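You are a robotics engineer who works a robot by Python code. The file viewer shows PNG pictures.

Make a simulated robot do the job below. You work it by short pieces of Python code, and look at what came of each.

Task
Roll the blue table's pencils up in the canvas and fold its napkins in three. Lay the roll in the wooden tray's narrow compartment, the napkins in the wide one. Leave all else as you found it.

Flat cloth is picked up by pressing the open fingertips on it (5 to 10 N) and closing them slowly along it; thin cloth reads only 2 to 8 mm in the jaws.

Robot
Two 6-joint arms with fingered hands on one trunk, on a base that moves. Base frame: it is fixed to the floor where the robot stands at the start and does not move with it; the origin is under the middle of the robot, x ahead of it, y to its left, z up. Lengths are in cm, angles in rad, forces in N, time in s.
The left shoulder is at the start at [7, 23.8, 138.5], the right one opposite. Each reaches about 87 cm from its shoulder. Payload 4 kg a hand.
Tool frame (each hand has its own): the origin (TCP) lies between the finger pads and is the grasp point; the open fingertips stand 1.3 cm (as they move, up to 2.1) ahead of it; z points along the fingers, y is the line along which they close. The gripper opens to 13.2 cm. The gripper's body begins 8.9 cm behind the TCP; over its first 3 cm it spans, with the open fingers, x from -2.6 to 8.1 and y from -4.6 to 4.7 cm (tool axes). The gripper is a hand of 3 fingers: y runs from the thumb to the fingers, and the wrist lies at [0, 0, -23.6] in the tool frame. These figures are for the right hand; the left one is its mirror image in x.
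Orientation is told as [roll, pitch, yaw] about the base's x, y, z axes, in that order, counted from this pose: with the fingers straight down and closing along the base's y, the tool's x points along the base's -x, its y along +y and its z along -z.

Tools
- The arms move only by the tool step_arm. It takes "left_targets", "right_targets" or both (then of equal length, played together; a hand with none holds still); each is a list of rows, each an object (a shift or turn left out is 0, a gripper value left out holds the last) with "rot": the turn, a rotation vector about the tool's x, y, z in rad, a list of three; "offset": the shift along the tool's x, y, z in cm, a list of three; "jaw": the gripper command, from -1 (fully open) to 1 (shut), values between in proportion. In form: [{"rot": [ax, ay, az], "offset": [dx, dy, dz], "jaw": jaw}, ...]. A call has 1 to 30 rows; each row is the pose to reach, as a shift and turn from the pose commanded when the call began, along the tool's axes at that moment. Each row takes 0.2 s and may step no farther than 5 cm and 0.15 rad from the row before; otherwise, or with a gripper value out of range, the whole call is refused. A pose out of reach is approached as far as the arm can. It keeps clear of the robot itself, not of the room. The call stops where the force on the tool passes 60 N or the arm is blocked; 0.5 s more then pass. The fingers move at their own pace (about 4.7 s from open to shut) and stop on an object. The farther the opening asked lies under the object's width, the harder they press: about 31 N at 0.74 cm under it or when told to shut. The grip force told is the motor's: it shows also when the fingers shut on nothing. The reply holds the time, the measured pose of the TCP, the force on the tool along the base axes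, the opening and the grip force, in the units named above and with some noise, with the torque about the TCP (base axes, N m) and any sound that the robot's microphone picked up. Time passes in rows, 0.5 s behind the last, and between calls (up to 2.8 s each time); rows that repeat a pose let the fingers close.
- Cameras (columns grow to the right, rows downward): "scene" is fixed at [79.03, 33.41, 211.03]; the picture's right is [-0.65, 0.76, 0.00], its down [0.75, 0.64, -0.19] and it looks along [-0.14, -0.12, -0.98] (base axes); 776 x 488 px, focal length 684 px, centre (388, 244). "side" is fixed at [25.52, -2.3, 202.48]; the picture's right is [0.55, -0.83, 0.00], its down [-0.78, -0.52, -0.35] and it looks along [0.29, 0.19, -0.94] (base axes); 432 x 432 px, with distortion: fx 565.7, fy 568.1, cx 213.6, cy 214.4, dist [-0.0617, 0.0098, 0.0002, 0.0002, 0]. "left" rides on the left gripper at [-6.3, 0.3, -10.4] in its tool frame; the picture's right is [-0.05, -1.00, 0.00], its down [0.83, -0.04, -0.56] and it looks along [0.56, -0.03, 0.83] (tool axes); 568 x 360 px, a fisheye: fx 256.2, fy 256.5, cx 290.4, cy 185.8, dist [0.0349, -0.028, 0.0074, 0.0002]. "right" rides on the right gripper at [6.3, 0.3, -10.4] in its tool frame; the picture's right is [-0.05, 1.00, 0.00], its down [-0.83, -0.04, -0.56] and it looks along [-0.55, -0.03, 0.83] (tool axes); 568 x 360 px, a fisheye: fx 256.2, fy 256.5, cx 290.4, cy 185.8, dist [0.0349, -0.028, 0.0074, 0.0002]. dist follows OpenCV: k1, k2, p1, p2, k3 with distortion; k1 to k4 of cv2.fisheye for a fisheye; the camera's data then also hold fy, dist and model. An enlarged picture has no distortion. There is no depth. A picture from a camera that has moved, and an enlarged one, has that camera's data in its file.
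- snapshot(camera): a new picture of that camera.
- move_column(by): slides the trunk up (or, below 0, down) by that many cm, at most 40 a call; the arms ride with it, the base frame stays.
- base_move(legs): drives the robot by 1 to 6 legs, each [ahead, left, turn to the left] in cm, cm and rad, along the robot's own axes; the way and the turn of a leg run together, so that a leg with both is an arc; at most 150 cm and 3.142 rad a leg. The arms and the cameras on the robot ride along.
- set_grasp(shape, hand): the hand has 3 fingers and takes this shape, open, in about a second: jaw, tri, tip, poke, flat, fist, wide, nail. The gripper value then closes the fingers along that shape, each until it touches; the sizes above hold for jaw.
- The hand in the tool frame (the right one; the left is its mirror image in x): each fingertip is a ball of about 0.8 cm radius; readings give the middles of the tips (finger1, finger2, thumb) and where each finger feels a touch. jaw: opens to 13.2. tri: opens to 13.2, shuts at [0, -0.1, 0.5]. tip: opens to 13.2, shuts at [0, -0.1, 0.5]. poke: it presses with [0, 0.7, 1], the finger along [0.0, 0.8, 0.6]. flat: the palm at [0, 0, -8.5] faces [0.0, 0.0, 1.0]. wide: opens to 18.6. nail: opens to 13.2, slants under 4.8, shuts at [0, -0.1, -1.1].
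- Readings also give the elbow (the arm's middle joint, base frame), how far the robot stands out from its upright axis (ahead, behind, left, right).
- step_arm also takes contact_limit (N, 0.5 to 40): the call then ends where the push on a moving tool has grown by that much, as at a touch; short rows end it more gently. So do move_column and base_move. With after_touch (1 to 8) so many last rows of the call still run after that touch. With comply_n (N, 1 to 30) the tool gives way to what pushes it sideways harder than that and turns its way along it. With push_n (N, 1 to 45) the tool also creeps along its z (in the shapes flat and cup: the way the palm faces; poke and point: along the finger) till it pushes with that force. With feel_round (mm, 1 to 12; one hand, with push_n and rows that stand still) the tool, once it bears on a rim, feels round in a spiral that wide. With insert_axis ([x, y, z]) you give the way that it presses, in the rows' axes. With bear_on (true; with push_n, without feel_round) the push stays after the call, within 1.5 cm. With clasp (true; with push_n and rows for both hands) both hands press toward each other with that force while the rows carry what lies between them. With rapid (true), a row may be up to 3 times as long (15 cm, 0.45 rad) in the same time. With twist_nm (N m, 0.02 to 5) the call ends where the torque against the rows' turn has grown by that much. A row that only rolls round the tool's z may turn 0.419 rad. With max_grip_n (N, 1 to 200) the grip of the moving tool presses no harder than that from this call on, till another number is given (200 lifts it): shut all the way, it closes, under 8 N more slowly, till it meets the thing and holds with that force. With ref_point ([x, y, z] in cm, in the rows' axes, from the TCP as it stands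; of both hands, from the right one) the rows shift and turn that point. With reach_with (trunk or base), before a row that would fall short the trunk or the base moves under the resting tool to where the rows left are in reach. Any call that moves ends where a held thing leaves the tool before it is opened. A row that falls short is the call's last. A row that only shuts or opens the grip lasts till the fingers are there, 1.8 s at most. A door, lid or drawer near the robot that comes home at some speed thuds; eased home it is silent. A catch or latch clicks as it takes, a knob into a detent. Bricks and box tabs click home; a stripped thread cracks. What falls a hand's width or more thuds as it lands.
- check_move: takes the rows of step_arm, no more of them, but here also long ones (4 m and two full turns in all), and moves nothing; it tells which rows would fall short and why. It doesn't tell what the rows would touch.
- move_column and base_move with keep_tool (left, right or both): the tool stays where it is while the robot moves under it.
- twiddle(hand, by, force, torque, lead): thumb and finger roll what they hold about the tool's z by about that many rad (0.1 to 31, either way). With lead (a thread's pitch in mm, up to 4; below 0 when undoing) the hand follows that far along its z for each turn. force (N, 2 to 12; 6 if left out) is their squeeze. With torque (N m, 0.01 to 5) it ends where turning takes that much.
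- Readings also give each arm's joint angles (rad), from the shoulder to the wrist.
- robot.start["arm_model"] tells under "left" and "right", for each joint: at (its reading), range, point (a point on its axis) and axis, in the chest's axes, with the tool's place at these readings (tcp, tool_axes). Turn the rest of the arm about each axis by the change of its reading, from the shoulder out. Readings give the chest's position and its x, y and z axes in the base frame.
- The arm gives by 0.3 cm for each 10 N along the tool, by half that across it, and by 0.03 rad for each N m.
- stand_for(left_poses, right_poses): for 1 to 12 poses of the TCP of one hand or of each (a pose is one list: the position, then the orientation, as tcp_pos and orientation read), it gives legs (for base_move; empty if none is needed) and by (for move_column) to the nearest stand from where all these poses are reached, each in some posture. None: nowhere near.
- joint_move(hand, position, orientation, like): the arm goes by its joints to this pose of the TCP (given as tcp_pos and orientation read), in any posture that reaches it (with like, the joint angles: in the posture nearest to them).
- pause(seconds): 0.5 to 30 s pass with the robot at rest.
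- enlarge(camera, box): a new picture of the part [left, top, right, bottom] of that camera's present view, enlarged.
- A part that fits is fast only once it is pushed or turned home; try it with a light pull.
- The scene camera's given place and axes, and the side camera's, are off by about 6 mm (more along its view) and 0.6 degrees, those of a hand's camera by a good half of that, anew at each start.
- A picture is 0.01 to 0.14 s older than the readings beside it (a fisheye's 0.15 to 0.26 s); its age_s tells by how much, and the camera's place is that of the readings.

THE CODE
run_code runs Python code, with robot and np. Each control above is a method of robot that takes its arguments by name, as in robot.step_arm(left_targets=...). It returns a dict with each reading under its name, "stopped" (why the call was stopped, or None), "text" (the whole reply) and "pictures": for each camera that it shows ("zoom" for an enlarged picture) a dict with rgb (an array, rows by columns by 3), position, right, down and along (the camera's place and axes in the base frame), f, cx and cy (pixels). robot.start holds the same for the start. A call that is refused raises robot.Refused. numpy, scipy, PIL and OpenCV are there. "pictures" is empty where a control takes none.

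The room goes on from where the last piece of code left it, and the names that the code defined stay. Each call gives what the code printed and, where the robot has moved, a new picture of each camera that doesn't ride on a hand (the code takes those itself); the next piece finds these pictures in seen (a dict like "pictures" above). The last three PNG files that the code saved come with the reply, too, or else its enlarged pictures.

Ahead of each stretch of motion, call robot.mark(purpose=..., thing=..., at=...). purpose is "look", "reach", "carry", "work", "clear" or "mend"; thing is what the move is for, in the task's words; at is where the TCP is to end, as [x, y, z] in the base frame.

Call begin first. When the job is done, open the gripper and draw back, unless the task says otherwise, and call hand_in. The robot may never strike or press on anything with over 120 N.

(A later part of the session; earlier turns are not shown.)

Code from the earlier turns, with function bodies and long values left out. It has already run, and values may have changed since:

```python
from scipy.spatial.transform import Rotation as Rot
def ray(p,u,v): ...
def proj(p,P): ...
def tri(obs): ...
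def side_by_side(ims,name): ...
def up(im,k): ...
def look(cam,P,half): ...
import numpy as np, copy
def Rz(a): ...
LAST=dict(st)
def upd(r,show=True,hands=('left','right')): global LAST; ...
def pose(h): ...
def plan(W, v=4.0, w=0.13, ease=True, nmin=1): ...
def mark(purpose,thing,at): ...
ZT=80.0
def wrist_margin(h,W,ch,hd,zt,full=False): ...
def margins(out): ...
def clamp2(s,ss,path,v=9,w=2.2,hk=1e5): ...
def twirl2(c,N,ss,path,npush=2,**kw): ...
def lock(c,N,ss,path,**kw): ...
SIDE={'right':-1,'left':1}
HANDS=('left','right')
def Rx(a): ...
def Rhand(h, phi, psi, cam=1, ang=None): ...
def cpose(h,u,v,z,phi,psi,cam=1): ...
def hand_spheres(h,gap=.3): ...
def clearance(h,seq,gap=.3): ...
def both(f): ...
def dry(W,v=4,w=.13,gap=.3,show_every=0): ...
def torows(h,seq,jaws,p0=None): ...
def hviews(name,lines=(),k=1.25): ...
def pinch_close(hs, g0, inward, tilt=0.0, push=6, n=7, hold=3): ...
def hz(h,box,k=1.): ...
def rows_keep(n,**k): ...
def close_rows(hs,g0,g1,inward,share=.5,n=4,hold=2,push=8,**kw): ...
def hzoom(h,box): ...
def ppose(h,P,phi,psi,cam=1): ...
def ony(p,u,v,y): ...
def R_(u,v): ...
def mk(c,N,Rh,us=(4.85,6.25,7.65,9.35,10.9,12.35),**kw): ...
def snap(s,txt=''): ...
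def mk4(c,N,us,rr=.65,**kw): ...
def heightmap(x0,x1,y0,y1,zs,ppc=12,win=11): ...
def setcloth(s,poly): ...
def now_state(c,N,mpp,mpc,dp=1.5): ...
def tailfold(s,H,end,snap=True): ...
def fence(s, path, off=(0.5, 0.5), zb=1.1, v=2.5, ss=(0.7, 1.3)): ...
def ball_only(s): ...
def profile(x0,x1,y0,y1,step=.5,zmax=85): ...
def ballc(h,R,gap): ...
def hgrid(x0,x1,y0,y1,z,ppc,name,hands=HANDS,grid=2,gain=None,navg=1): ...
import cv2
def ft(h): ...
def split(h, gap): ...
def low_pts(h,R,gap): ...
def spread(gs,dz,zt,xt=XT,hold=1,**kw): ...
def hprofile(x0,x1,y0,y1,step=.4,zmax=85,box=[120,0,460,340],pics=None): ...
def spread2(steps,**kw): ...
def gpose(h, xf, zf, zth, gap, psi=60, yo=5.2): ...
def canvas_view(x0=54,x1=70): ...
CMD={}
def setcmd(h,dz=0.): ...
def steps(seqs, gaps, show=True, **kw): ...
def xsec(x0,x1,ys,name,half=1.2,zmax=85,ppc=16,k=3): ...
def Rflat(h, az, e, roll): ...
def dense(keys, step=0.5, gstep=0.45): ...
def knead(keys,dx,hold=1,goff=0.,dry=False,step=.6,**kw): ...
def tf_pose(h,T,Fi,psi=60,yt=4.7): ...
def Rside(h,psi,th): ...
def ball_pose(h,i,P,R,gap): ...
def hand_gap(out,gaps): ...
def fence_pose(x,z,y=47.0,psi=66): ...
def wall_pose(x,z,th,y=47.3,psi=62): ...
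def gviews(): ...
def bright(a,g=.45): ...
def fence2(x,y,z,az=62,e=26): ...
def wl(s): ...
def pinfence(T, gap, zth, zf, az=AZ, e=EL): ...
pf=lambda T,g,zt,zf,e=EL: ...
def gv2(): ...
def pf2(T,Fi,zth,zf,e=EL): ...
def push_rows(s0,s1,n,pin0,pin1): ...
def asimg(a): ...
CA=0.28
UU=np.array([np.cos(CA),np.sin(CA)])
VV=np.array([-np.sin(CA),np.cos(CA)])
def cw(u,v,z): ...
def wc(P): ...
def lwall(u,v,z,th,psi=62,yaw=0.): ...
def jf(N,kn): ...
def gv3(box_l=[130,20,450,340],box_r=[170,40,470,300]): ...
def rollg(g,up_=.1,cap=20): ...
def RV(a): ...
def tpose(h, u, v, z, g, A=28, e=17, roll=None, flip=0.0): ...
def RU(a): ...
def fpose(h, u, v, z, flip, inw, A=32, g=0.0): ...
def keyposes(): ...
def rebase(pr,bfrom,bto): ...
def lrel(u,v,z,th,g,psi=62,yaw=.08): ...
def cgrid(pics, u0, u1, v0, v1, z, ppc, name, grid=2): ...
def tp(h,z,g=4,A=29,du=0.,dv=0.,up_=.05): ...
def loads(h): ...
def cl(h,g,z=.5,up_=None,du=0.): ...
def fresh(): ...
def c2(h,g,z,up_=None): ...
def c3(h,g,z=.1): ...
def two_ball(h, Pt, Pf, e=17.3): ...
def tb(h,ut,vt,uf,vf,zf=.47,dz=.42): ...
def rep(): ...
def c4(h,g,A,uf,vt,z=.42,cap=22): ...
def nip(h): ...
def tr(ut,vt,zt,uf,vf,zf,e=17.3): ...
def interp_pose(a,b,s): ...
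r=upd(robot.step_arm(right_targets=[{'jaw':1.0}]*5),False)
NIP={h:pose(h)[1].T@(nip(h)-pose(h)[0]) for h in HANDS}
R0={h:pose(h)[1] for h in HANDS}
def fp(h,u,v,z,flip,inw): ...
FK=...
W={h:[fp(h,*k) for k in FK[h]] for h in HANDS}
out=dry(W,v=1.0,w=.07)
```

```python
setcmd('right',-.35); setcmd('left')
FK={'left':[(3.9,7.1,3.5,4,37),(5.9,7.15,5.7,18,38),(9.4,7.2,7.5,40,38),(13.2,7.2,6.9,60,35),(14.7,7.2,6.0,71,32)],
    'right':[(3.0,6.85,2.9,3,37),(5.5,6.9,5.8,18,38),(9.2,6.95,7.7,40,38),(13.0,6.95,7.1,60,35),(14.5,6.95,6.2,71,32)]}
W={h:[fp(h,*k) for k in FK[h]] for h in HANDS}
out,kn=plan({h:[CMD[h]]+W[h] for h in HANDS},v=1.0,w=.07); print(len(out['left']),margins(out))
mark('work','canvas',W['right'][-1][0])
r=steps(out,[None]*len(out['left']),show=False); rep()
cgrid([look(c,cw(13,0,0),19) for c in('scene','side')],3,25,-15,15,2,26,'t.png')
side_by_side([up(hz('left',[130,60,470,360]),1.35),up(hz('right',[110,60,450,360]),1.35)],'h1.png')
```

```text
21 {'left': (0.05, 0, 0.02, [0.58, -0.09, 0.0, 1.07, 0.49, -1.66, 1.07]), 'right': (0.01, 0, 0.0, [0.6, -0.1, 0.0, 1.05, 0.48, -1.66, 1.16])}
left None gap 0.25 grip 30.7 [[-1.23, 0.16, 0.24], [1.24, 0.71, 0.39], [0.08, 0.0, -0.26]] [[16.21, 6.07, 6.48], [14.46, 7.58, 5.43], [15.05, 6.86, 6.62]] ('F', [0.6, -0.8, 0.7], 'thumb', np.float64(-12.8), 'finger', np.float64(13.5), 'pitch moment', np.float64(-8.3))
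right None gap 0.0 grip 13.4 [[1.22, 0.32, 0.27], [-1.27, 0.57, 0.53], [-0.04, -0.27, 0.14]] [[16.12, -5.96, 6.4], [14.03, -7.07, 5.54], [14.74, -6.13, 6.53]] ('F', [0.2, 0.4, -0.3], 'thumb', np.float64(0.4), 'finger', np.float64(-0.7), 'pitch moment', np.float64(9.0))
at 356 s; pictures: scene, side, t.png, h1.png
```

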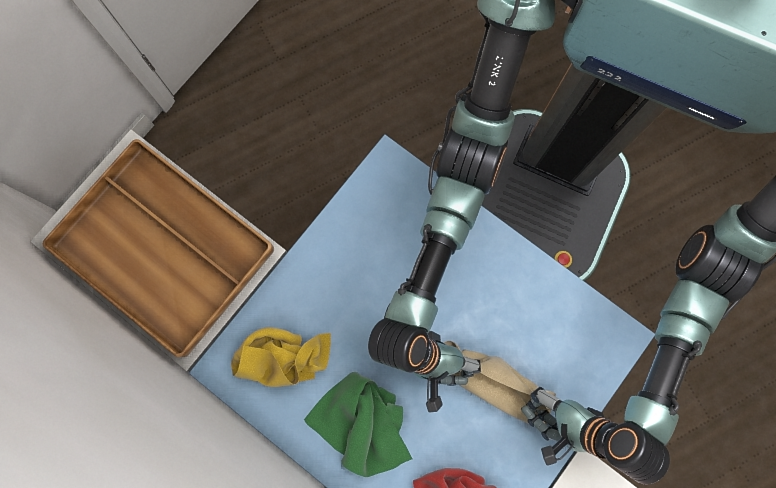

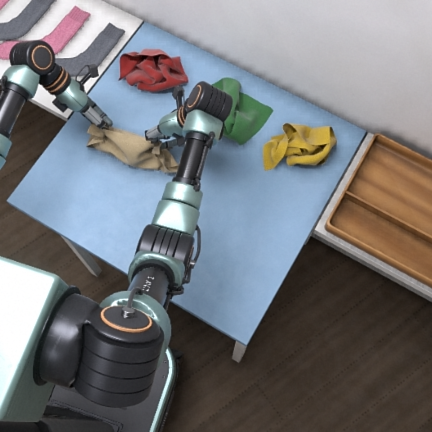

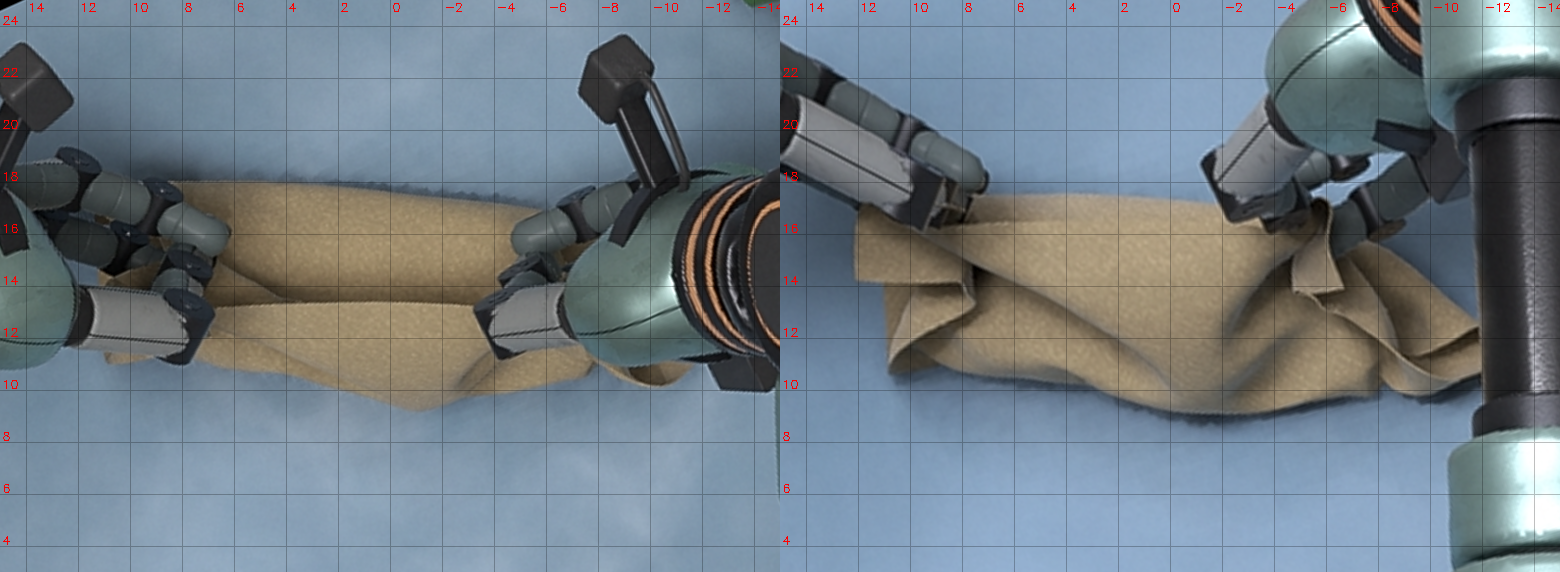

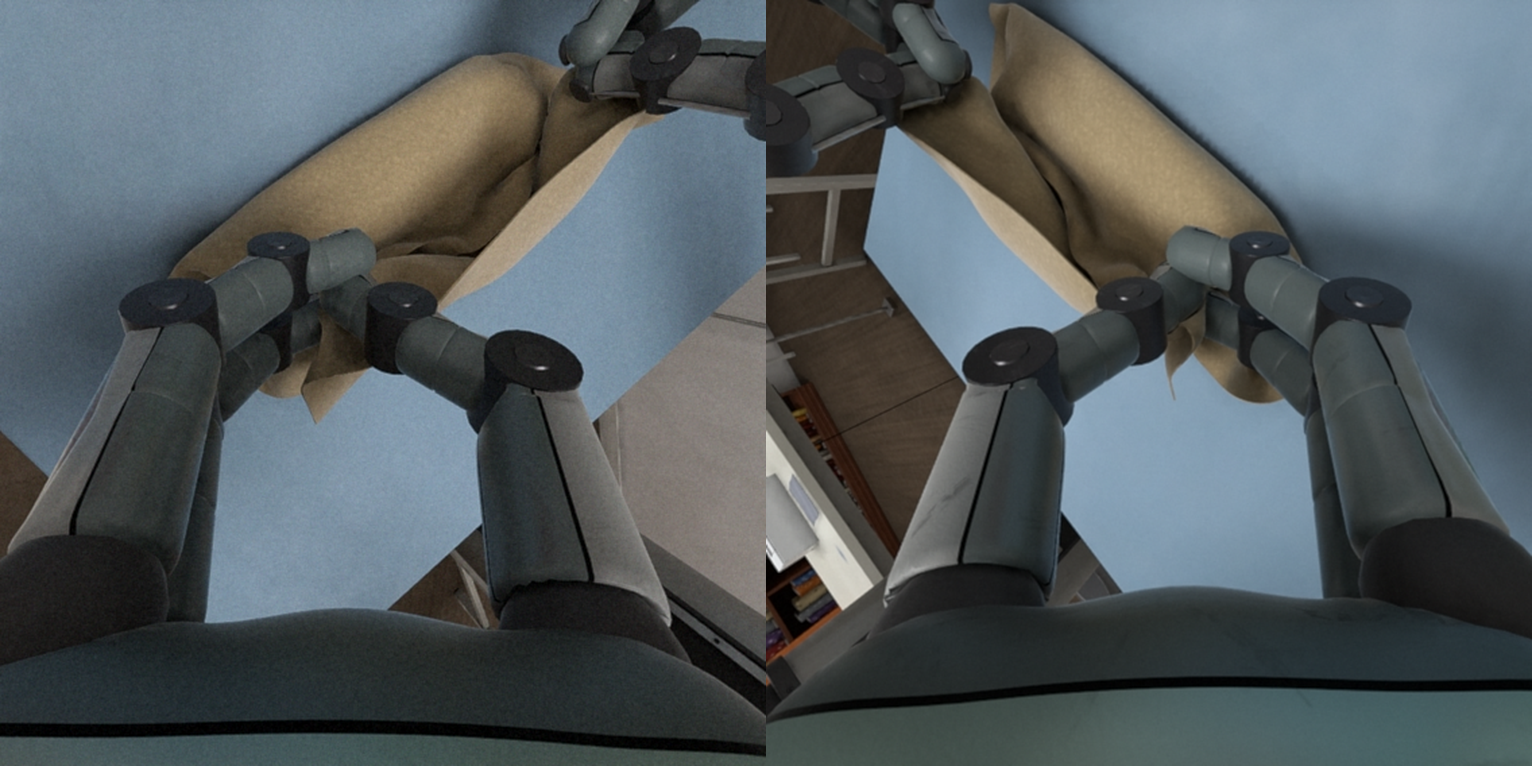

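```python
FK={'left':[(15.7,7.25,5.5,78,29),(16.5,7.3,4.9,85,26)],'right':[(15.5,7.0,5.7,78,29),(16.3,7.1,5.0,85,26)]}
W={h:[fp(h,*k) for k in FK[h]] for h in HANDS}
out,kn=plan({h:[CMD[h]]+W[h] for h in HANDS},v=.5,w=.05); print(len(out['left']),margins(out))
for h in HANDS:
    p,R=W[h][-1]; S_=hand_spheres(h,0)[:12]; print(h,wc(p+S_[:,:3]@R.T)[[0,1,4,5,8,9]].tolist())
assert all(m[0]>.02 and m[2]<.2 for m in margins(out).values())
r=steps(out,[None]*len(out['left']),show=False); rep()
cgrid([look(c,cw(13,0,0),19) for c in('scene','side')],3,25,-15,15,2,26,'t.png')
side_by_side([up(hz('left',[130,60,470,360]),1.35),up(hz('right',[110,60,450,360]),1.35)],'h1.png')
```

```text
7 {'left': (0.14, 0, 0.25, [1.05, -0.1, 0.0, 0.19, 0.43, -1.48, 1.04]), 'right': (0.13, 0, 0.64, [1.0, -0.11, 0.0, 0.3, 0.42, -1.55, 1.16])}
left [[16.09, 7.62, 4.33], [16.01, 7.47, 3.56], [18.14, 6.38, 4.36], [18.06, 6.23, 3.58], [16.44, 5.9, 5.1], [16.13, 5.38, 4.58]]
right [[18.01, -6.52, 4.38], [17.9, -6.39, 3.61], [15.86, -7.59, 4.5], [15.75, -7.46, 3.73], [16.4, -5.89, 5.21], [16.11, -5.36, 4.69]]
Traceback (most recent call last):
  File "code164", line 6, in <module>
    assert all(m[0]>.02 and m[2]<.2 for m in margins(out).values())
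           ~~~^^^^^^^^^^^^^^^^^^^^^^^^^^^^^^^^^^^^^^^^^^^^^^^^^^^^^
AssertionError
at 356 s; pictures: none, as the robot has not moved
```

```python
FK={'left':[(15.7,7.25,5.5,76,29),(16.5,7.3,4.85,80,26)],'right':[(15.5,7.0,5.7,76,29),(16.3,7.1,4.95,80,26)]}
W={h:[fp(h,*k) for k in FK[h]] for h in HANDS}
out,kn=plan({h:[CMD[h]]+W[h] for h in HANDS},v=.5,w=.04); print(len(out['left']),margins(out))
assert all(m[0]>.02 and m[2]<.2 for m in margins(out).values())
r=steps(out,[None]*len(out['left']),show=False); rep()
cgrid([look(c,cw(13,0,0),19) for c in('scene','side')],3,25,-15,15,2,26,'t.png')
side_by_side([up(hz('left',[130,60,470,360]),1.35),up(hz('right',[110,60,450,360]),1.35)],'h1.png')
```

```text
6 {'left': (0.13, 0, 0.0, [0.84, -0.11, 0.0, 0.61, 0.4, -1.6, 1.08]), 'right': (0.13, 0, 0.01, [0.87, -0.12, 0.0, 0.56, 0.4, -1.59, 1.17])}
left None gap 0.25 grip 30.9 [[-1.23, 0.16, 0.24], [1.24, 0.71, 0.39], [0.08, 0.0, -0.26]] [[18.08, 6.05, 4.87], [16.22, 7.67, 4.27], [16.97, 6.83, 5.27]] ('F', [1.5, -0.9, 0.5], 'thumb', np.float64(-21.2), 'finger', np.float64(21.7), 'pitch moment', np.float64(-2.3))
right None gap 0.0 grip 13.8 [[1.22, 0.32, 0.27], [-1.27, 0.57, 0.53], [-0.04, -0.27, 0.14]] [[17.86, -6.17, 4.81], [15.68, -7.36, 4.41], [16.52, -6.32, 5.17]] ('F', [0.5, 0.7, -0.7], 'thumb', np.float64(-3.0), 'finger', np.float64(2.3), 'pitch moment', np.float64(4.8))
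at 362 s; pictures: scene, side, t.png, h1.png
```

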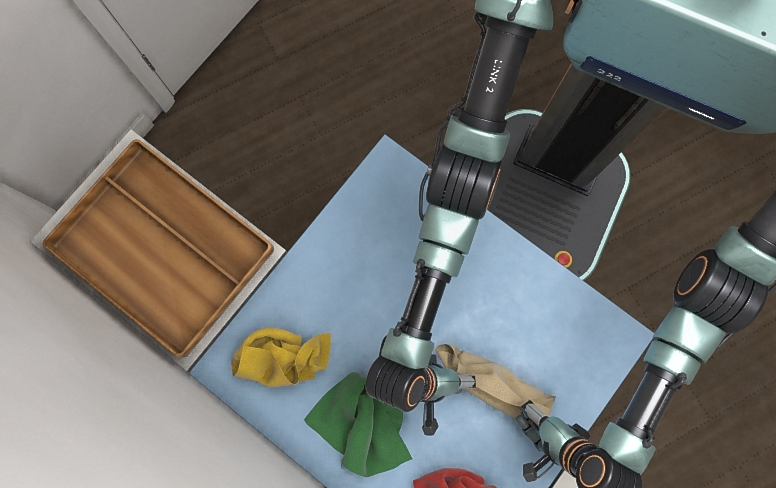

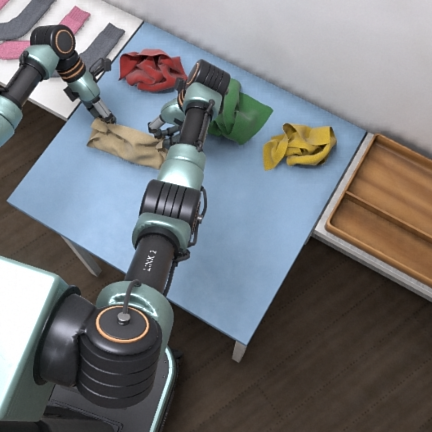

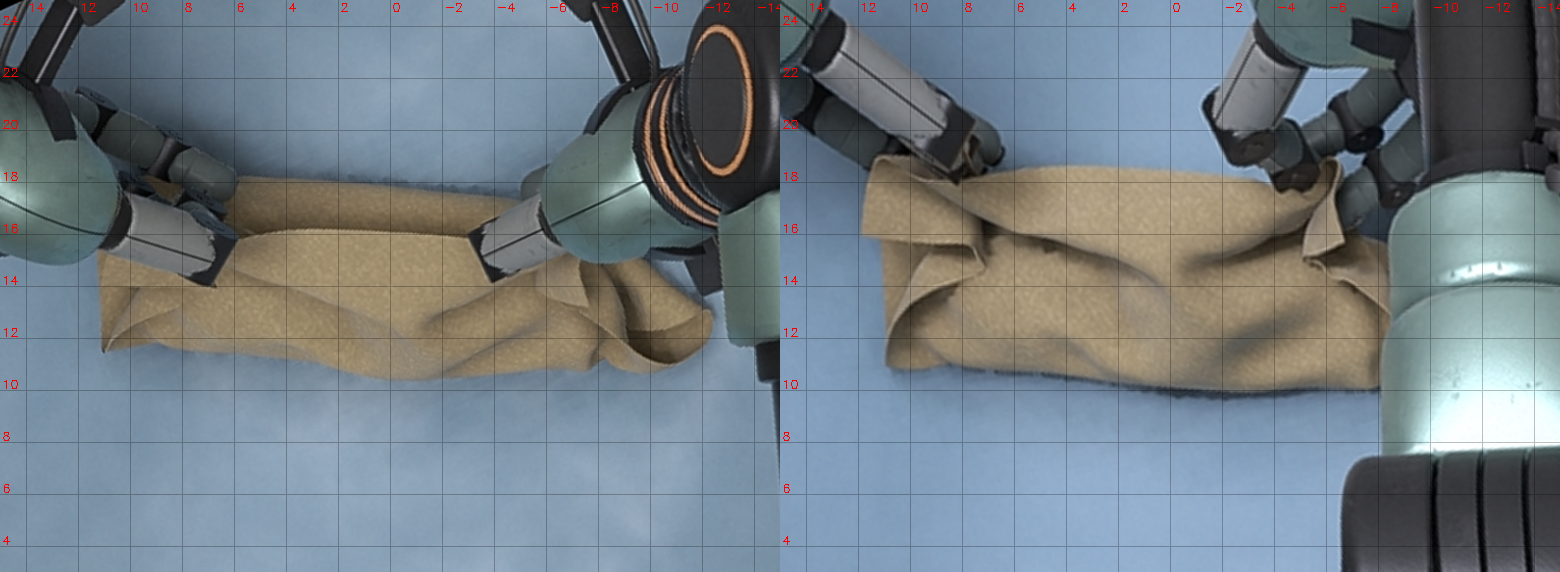

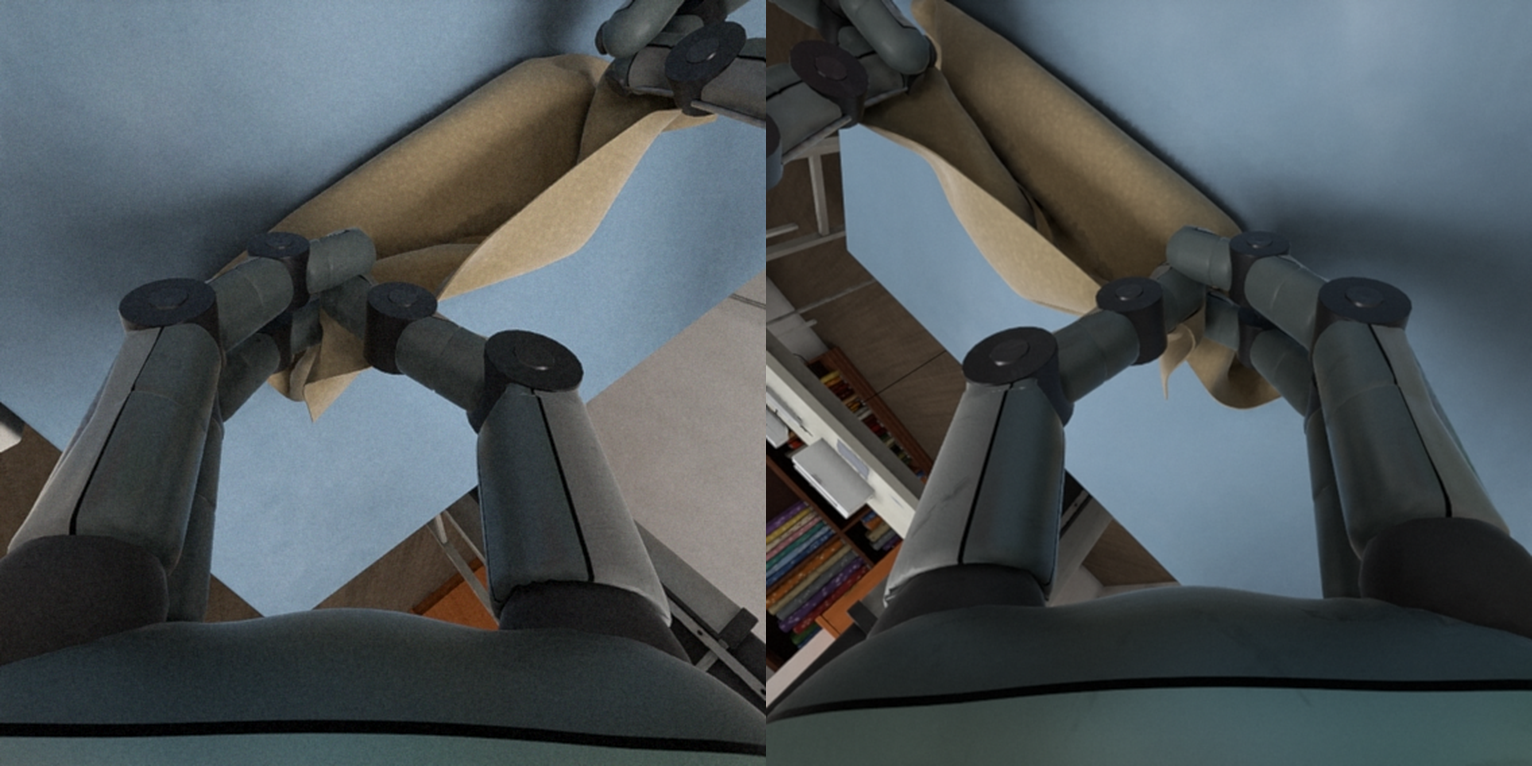

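```python
S={}
for h in HANDS:
    p,R=CMD[h]; o=SIDE[h]*np.r_[VV,0]; u3=np.r_[UU,0]; z3=np.array([0,0,1.])
    S[h]=[(p+a*u3+b*o+c*z3,RV(-f)@R) for a,b,c,f in((0,0,.05,0),(.05,0,.2,0),(.15,.05,.4,0),(.5,.15,.6,1),(1.1,.35,.9,3),(1.8,.7,1.4,6),(2.4,1.2,2.2,9),(2.8,1.9,3.3,12),(2.9,2.5,4.5,14),(2.9,2.8,5.1,15))]
print(margins(S)); assert all(m[0]>.02 and m[2]<.2 for m in margins(S).values())
mark('clear','canvas',S['right'][-1][0])
r=steps(S,[1.3,1.6,2.2,2.2]+[None]*6,show=False); rep()
cgrid([look(c,cw(14,0,0),19) for c in('scene','side')],4,26,-15,15,2,26,'t.png')
side_by_side([up(hz('left',[130,60,470,360]),1.35),up(hz('right',[110,60,450,360]),1.35)],'h1.png')
```

```text
{'left': (0.17, 0, 0.02, [0.67, -0.07, 0.0, 1.08, 0.39, -1.66, 1.05]), 'right': (0.17, 6, 0.02, [0.69, -0.08, 0.0, 1.05, 0.39, -1.67, 1.14])}
left None gap 2.19 grip 0.0 [[-1.22, 1.9, 0.49], [1.26, 1.86, 0.49], [0.0, -2.12, 0.38]] [[22.04, 10.01, 9.45], [20.03, 11.26, 8.72], [18.67, 7.73, 10.49]] ('F', [1.0, -0.4, 0.7], 'thumb', np.float64(-2.2), 'finger', np.float64(2.9), 'pitch moment', np.float64(11.8))
right None gap 2.2 grip 0.1 [[1.23, 1.9, 0.52], [-1.19, 1.86, 0.51], [-0.02, -2.05, 0.38]] [[21.7, -9.99, 9.44], [19.6, -11.04, 8.86], [18.61, -7.53, 10.68]] ('F', [0.1, 0.7, -0.6], 'thumb', np.float64(-3.4), 'finger', np.float64(2.8), 'pitch moment', np.float64(6.7))
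at 366 s; pictures: scene, side, t.png, h1.png
```

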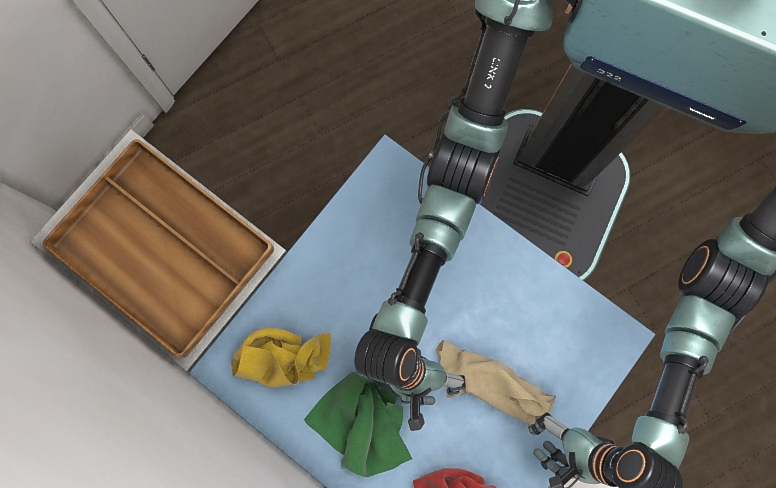

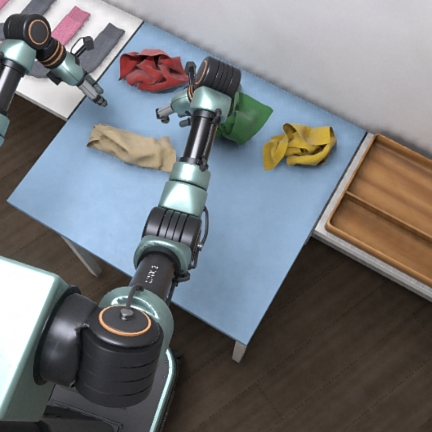

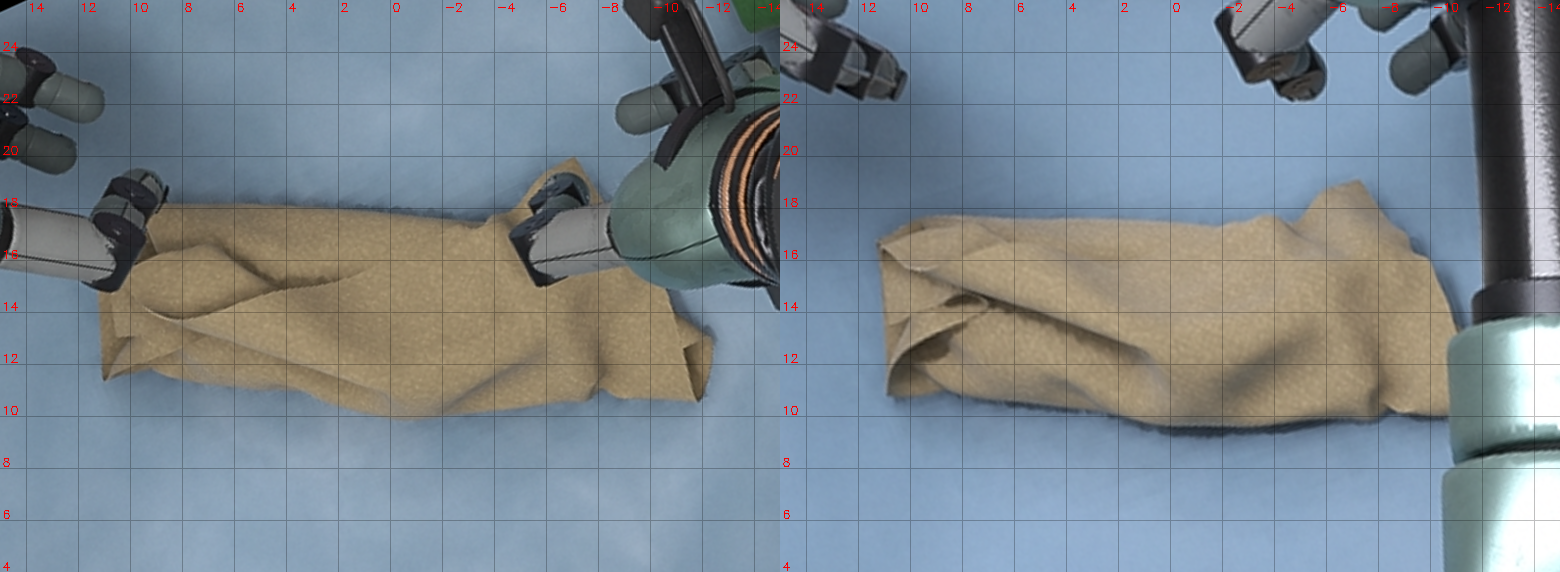

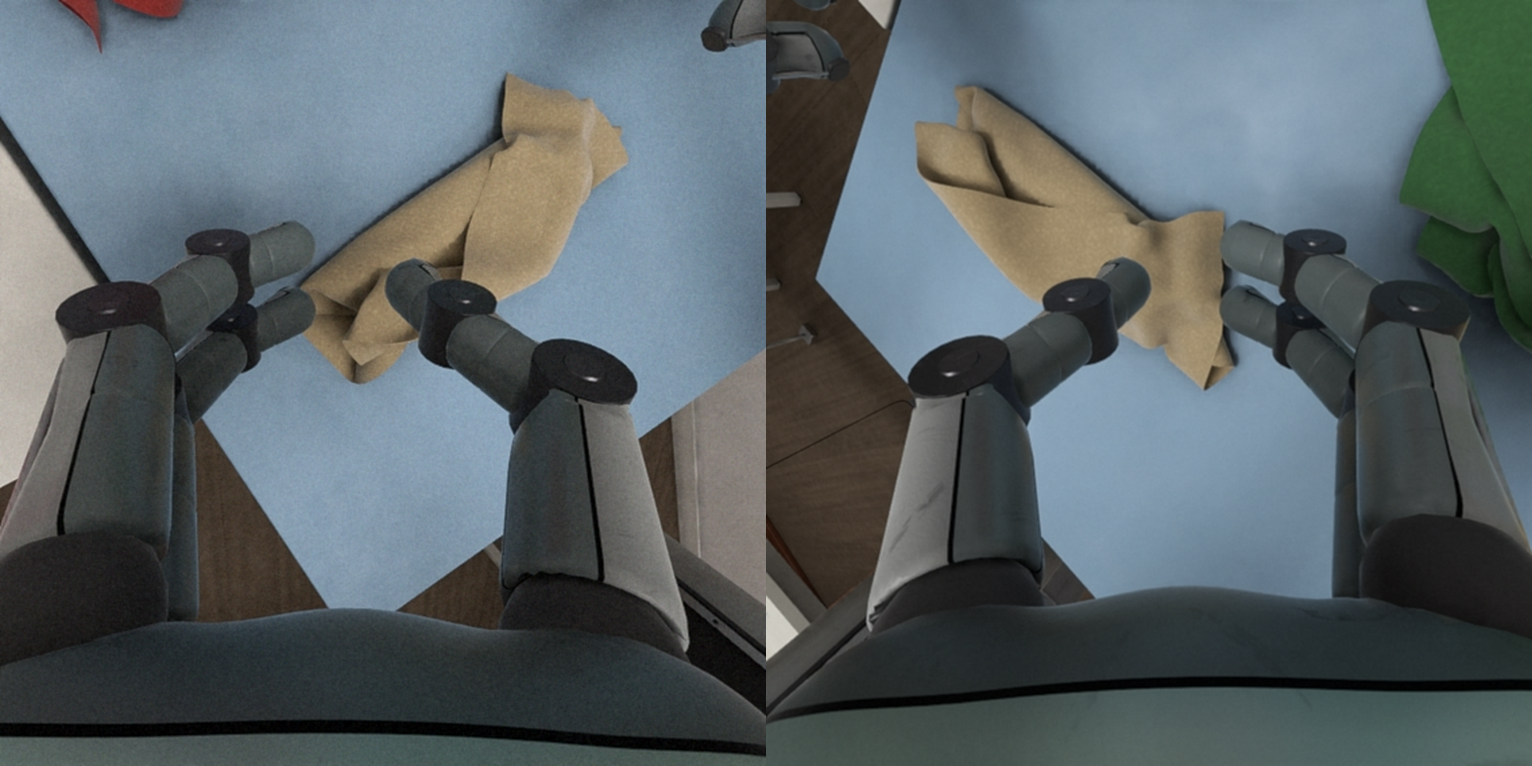

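```python
ZS=look('scene',cw(14,4,3),9); ZD=look('side',cw(14,4,3),9); ZL=hzoom('left',[250,130,390,270]); ZR=hzoom('right',[170,100,290,220])
print([z['rgb'].shape for z in(ZS,ZD,ZL,ZR)])
cgrid([ZS,ZD],8,21,-4,13,4,46,'t.png',grid=1)
side_by_side([up(ZL['rgb'],1.4),up(ZR['rgb'],1.4)],'h1.png')
```

```text
[(488, 776, 3), (432, 432, 3), (568, 568, 3), (568, 568, 3)]
at 366 s; pictures: t.png, h1.png
```

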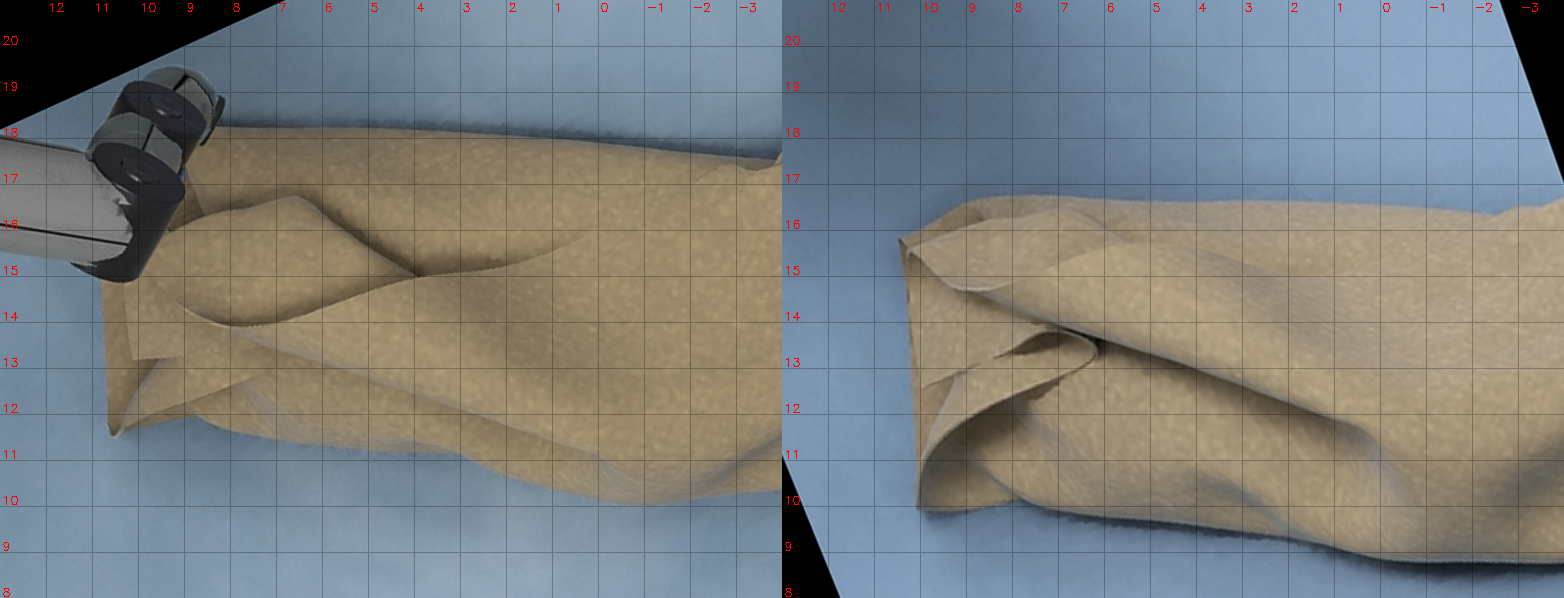

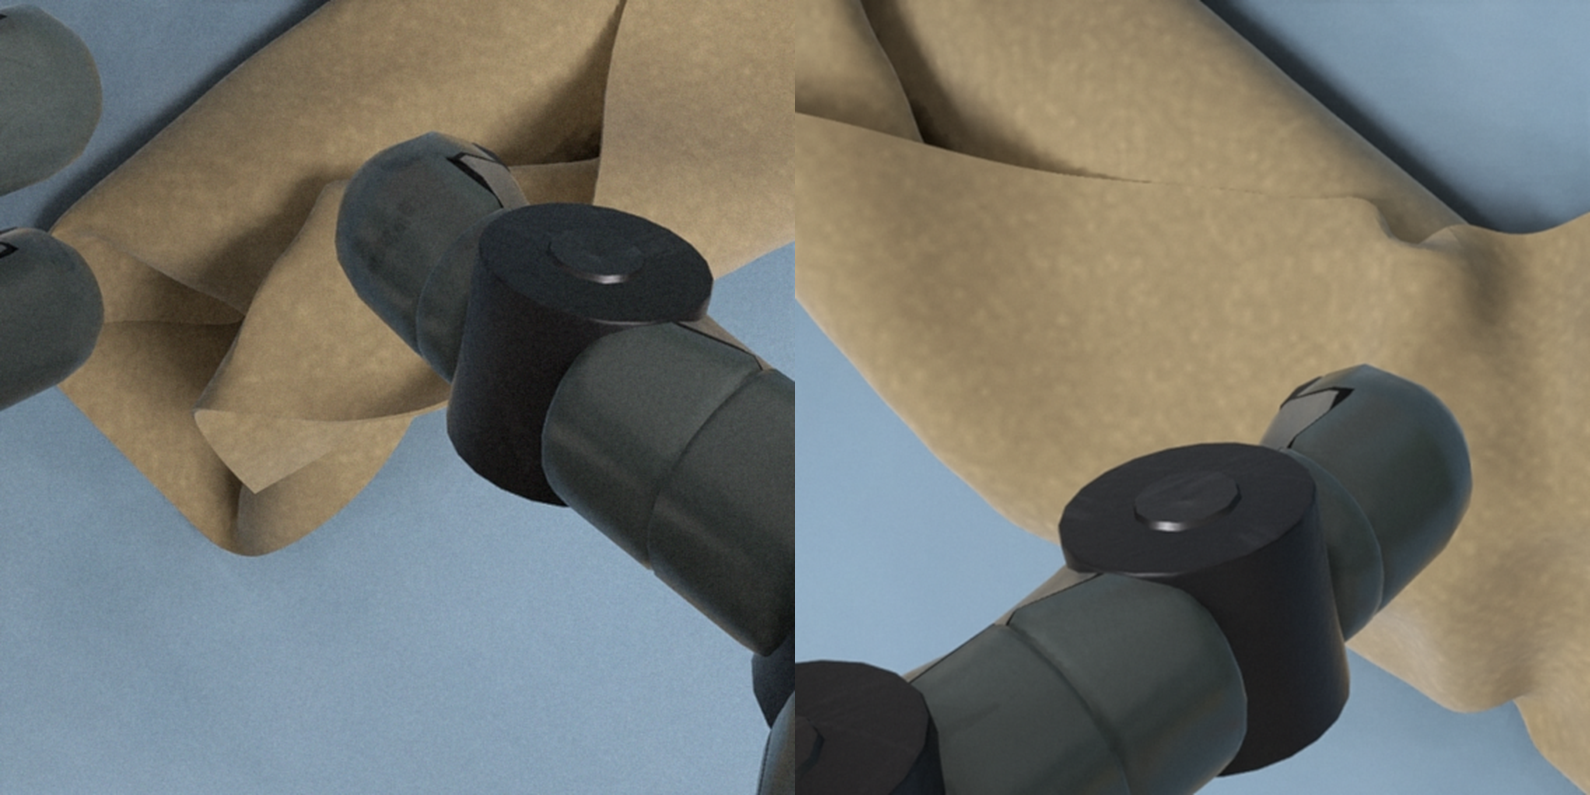

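```python
def tri2(a,b,z,A=None,B=None):
    A=A or ZS; B=B or ZD
    P,e=tri([(A,*proj(A,cw(a[0],a[1],z))[0]),(B,*proj(B,cw(b[0],b[1],z))[0])]); return wc(P)[0].tolist(),e
print('corner',tri2((13.2,10.15),(12.65,9.9),4))
print('kink',tri2((15.3,9.9),(15.55,10.2),4))
print('edge8',tri2((13.9,8.1),(14.7,8.9),4))
print('edge4',tri2((15.0,4.0),(15.75,4.9),4))
print('crease',tri2((16.7,6.5),(16.45,6.8),4))
print('ridge0',tri2((11.1,0.1),(11.7,.4),4))
# curve matching: edge in the scene view against the right hand camera
ed=[(15.85,.3),(15.4,1.5),(15.1,3),(15,4),(14.7,5),(14.3,6),(14.0,7),(13.9,8),(14.3,9)]
img=up(ZR['rgb'],1.4).copy(); img2=up(ZL['rgb'],1.4).copy()
for a in ed:
    o,d=ray(ZS,*proj(ZS,cw(a[0],a[1],4))[0])
    for z,c in((3,(255,0,0)),(4,(255,160,0)),(5,(0,200,0)),(6,(0,0,255))):
        P=o+d*(ZT+z-o[2])/d[2]
        for im,Z in((img,ZR),(img2,ZL)):
            q=proj(Z,P)[0]*1.4; cv2.circle(im,(int(q[0]),int(q[1])),3,c,-1)
ZR2=hzoom('right',[150,80,270,200]); im3=up(ZR2['rgb'],1.6).copy()
for a in ed:
    o,d=ray(ZS,*proj(ZS,cw(a[0],a[1],4))[0])
    for z,c in((3,(255,0,0)),(4,(255,160,0)),(5,(0,200,0)),(6,(0,0,255))):
        q=proj(ZR2,o+d*(ZT+z-o[2])/d[2])[0]*1.6; cv2.circle(im3,(int(q[0]),int(q[1])),3,c,-1)
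side_by_side([img2,im3],'h1.png')
```

```text
corner ([13.14, 10.37, 2.88], [0.03, 0.03])
kink ([15.3, 9.86, 4.59], [0.1, 0.1])
edge8 ([13.93, 7.95, 5.81], [0.24, 0.24])
edge4 ([14.99, 3.97, 5.78], [0.3, 0.3])
crease ([16.63, 6.73, 3.71], [0.18, 0.18])
ridge0 ([11.19, -0.03, 5.22], [0.05, 0.05])
at 366 s; pictures: h1.png
```

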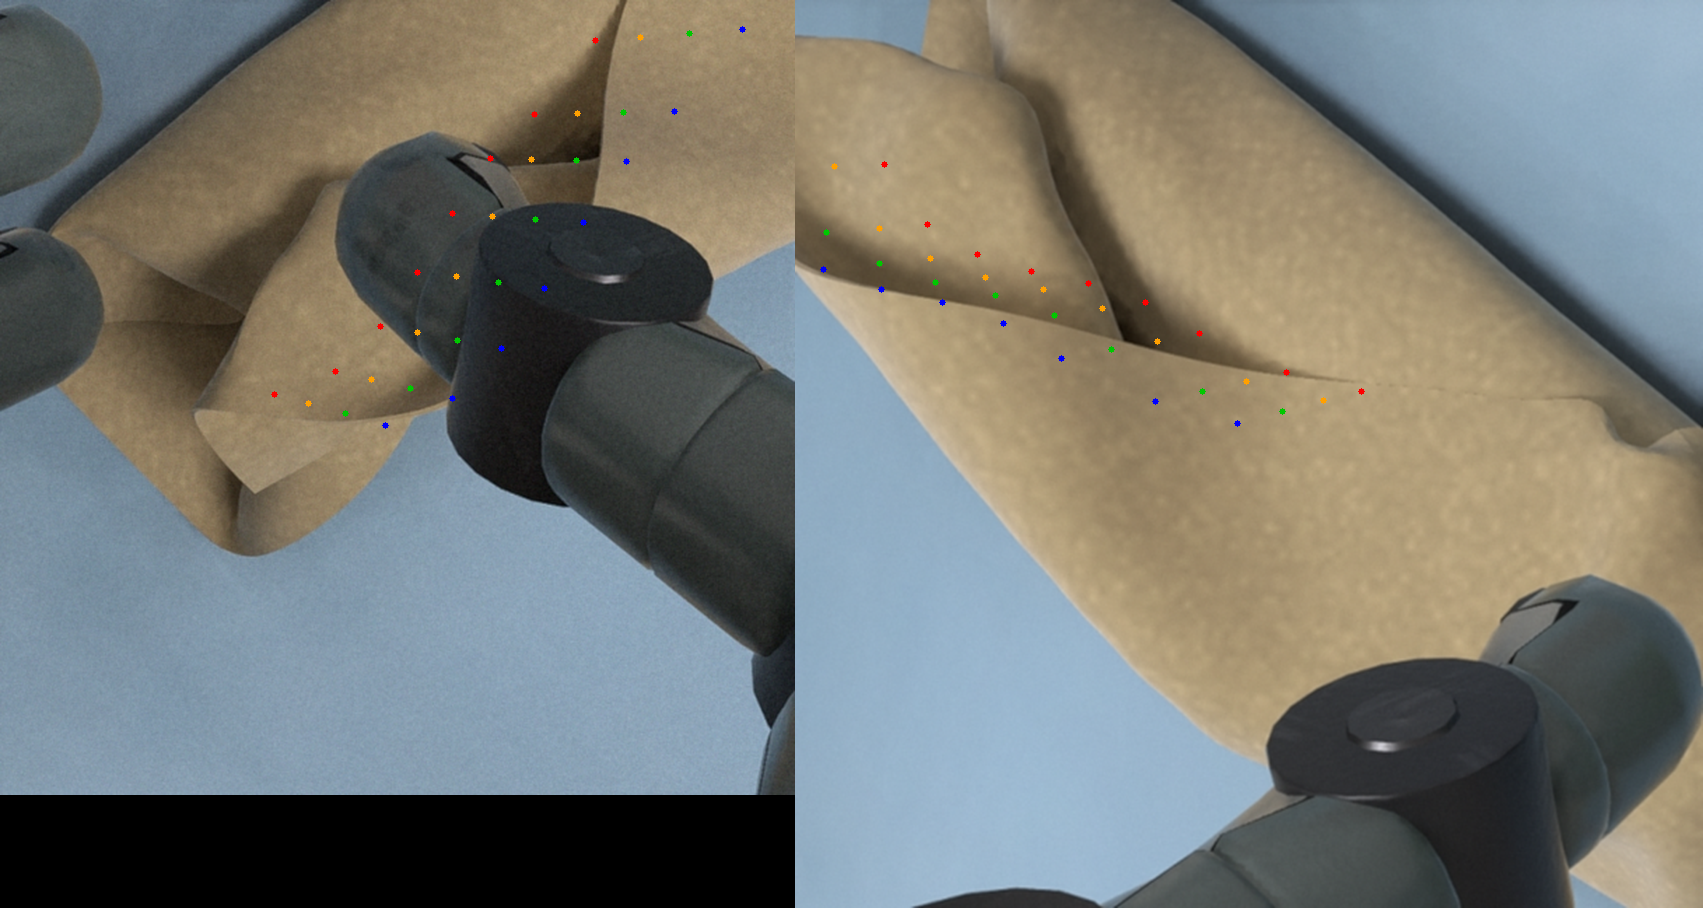

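```python
def RC(h,az,e,roll): return Rz(CA)@Rflat(h,az,e,roll)
def nipoff(h,g): B=np.array([(0,-g/2-.85,.42),(1.2*SIDE[h],g/2+.8,.5)]); return B.mean(0)
def npose(h,u,v,z,R,g=0.): return cw(u,v,z)-R@nipoff(h,g),R
RG=RC('left',76,35,14)
W={'left':[npose('left',16.5,8.6,9.6,interp_pose(pose('left'),(np.zeros(3),RG),.6)[1],4.4),npose('left',14.3,6.9,7.6,RG,4.4),npose('left',14.2,6.1,5.15,RG,4.4)]}
out=dry(W,v=1.2,w=.12,gap=4.4)
for i in range(0,len(out['left']),2):
    p,R=out['left'][i]; print(wc(p+np.array(ballc('left',R,4.4))).tolist())
assert margins(out)['left'][2]<.2
mark('work','canvas',W['left'][-1][0])
N=len(out['left']); r=steps(out,list(np.minimum(4.4,2.2+.5*np.arange(1,N+1))),show=False); rep()
cgrid([look(c,cw(14,4,3),10) for c in('scene','side')],8,21,-4,13,5,46,'t.png',grid=1)
side_by_side([up(hz('left',[190,60,410,280]),1.4),up(hz('right',[130,60,310,240]),1.4)],'h1.png')
```

```text
rows 13 knots [ 6 10 12] {'left': (0.17, 2, 0.02, [0.33, 0.03, 0.0, 1.25, 0.97, -1.38, -0.1])}
left table clearance at knots [8.1 5.9 4.2] min 4.17 wall 24.3
['every row is in reach'] 
[[17.75, 7.09, 10.77], [20.65, 11.99, 8.4], [22.5, 10.7, 9.21]]
[[16.25, 7.22, 10.69], [20.18, 11.47, 8.57], [21.67, 10.0, 9.74]]
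[[14.79, 7.19, 10.46], [19.59, 10.69, 8.78], [20.65, 9.12, 10.25]]
[[13.35, 7.05, 10.03], [18.82, 9.71, 8.97], [19.39, 8.12, 10.67]]
[[11.75, 6.58, 8.61], [17.65, 8.36, 8.3], [17.72, 6.84, 10.16]]
[[11.2, 5.96, 6.81], [17.23, 7.22, 7.01], [16.99, 5.79, 8.91]]
[[11.18, 5.47, 5.05], [17.22, 6.73, 5.25], [16.98, 5.29, 7.16]]
left None gap 4.31 grip 0.1 [[-1.22, 3.0, 0.45], [1.13, 2.99, 0.5], [0.01, -3.12, 0.41]] [[17.09, 5.37, 7.14], [17.32, 6.73, 5.23], [11.23, 5.5, 4.99]] ('F', [0.6, -0.4, 0.5], 'thumb', np.float64(1.2), 'finger', np.float64(-0.7), 'pitch moment', np.float64(8.2))
right None gap 2.2 grip 0.0 [[1.23, 1.9, 0.52], [-1.19, 1.86, 0.51], [-0.02, -2.05, 0.38]] [[21.62, -10.0, 9.43], [19.52, -11.05, 8.85], [18.53, -7.53, 10.67]] ('F', [0.4, 0.4, -0.6], 'thumb', np.float64(-1.4), 'finger', np.float64(0.8), 'pitch moment', np.float64(3.5))
at 369 s; pictures: scene, side, t.png, h1.png
```

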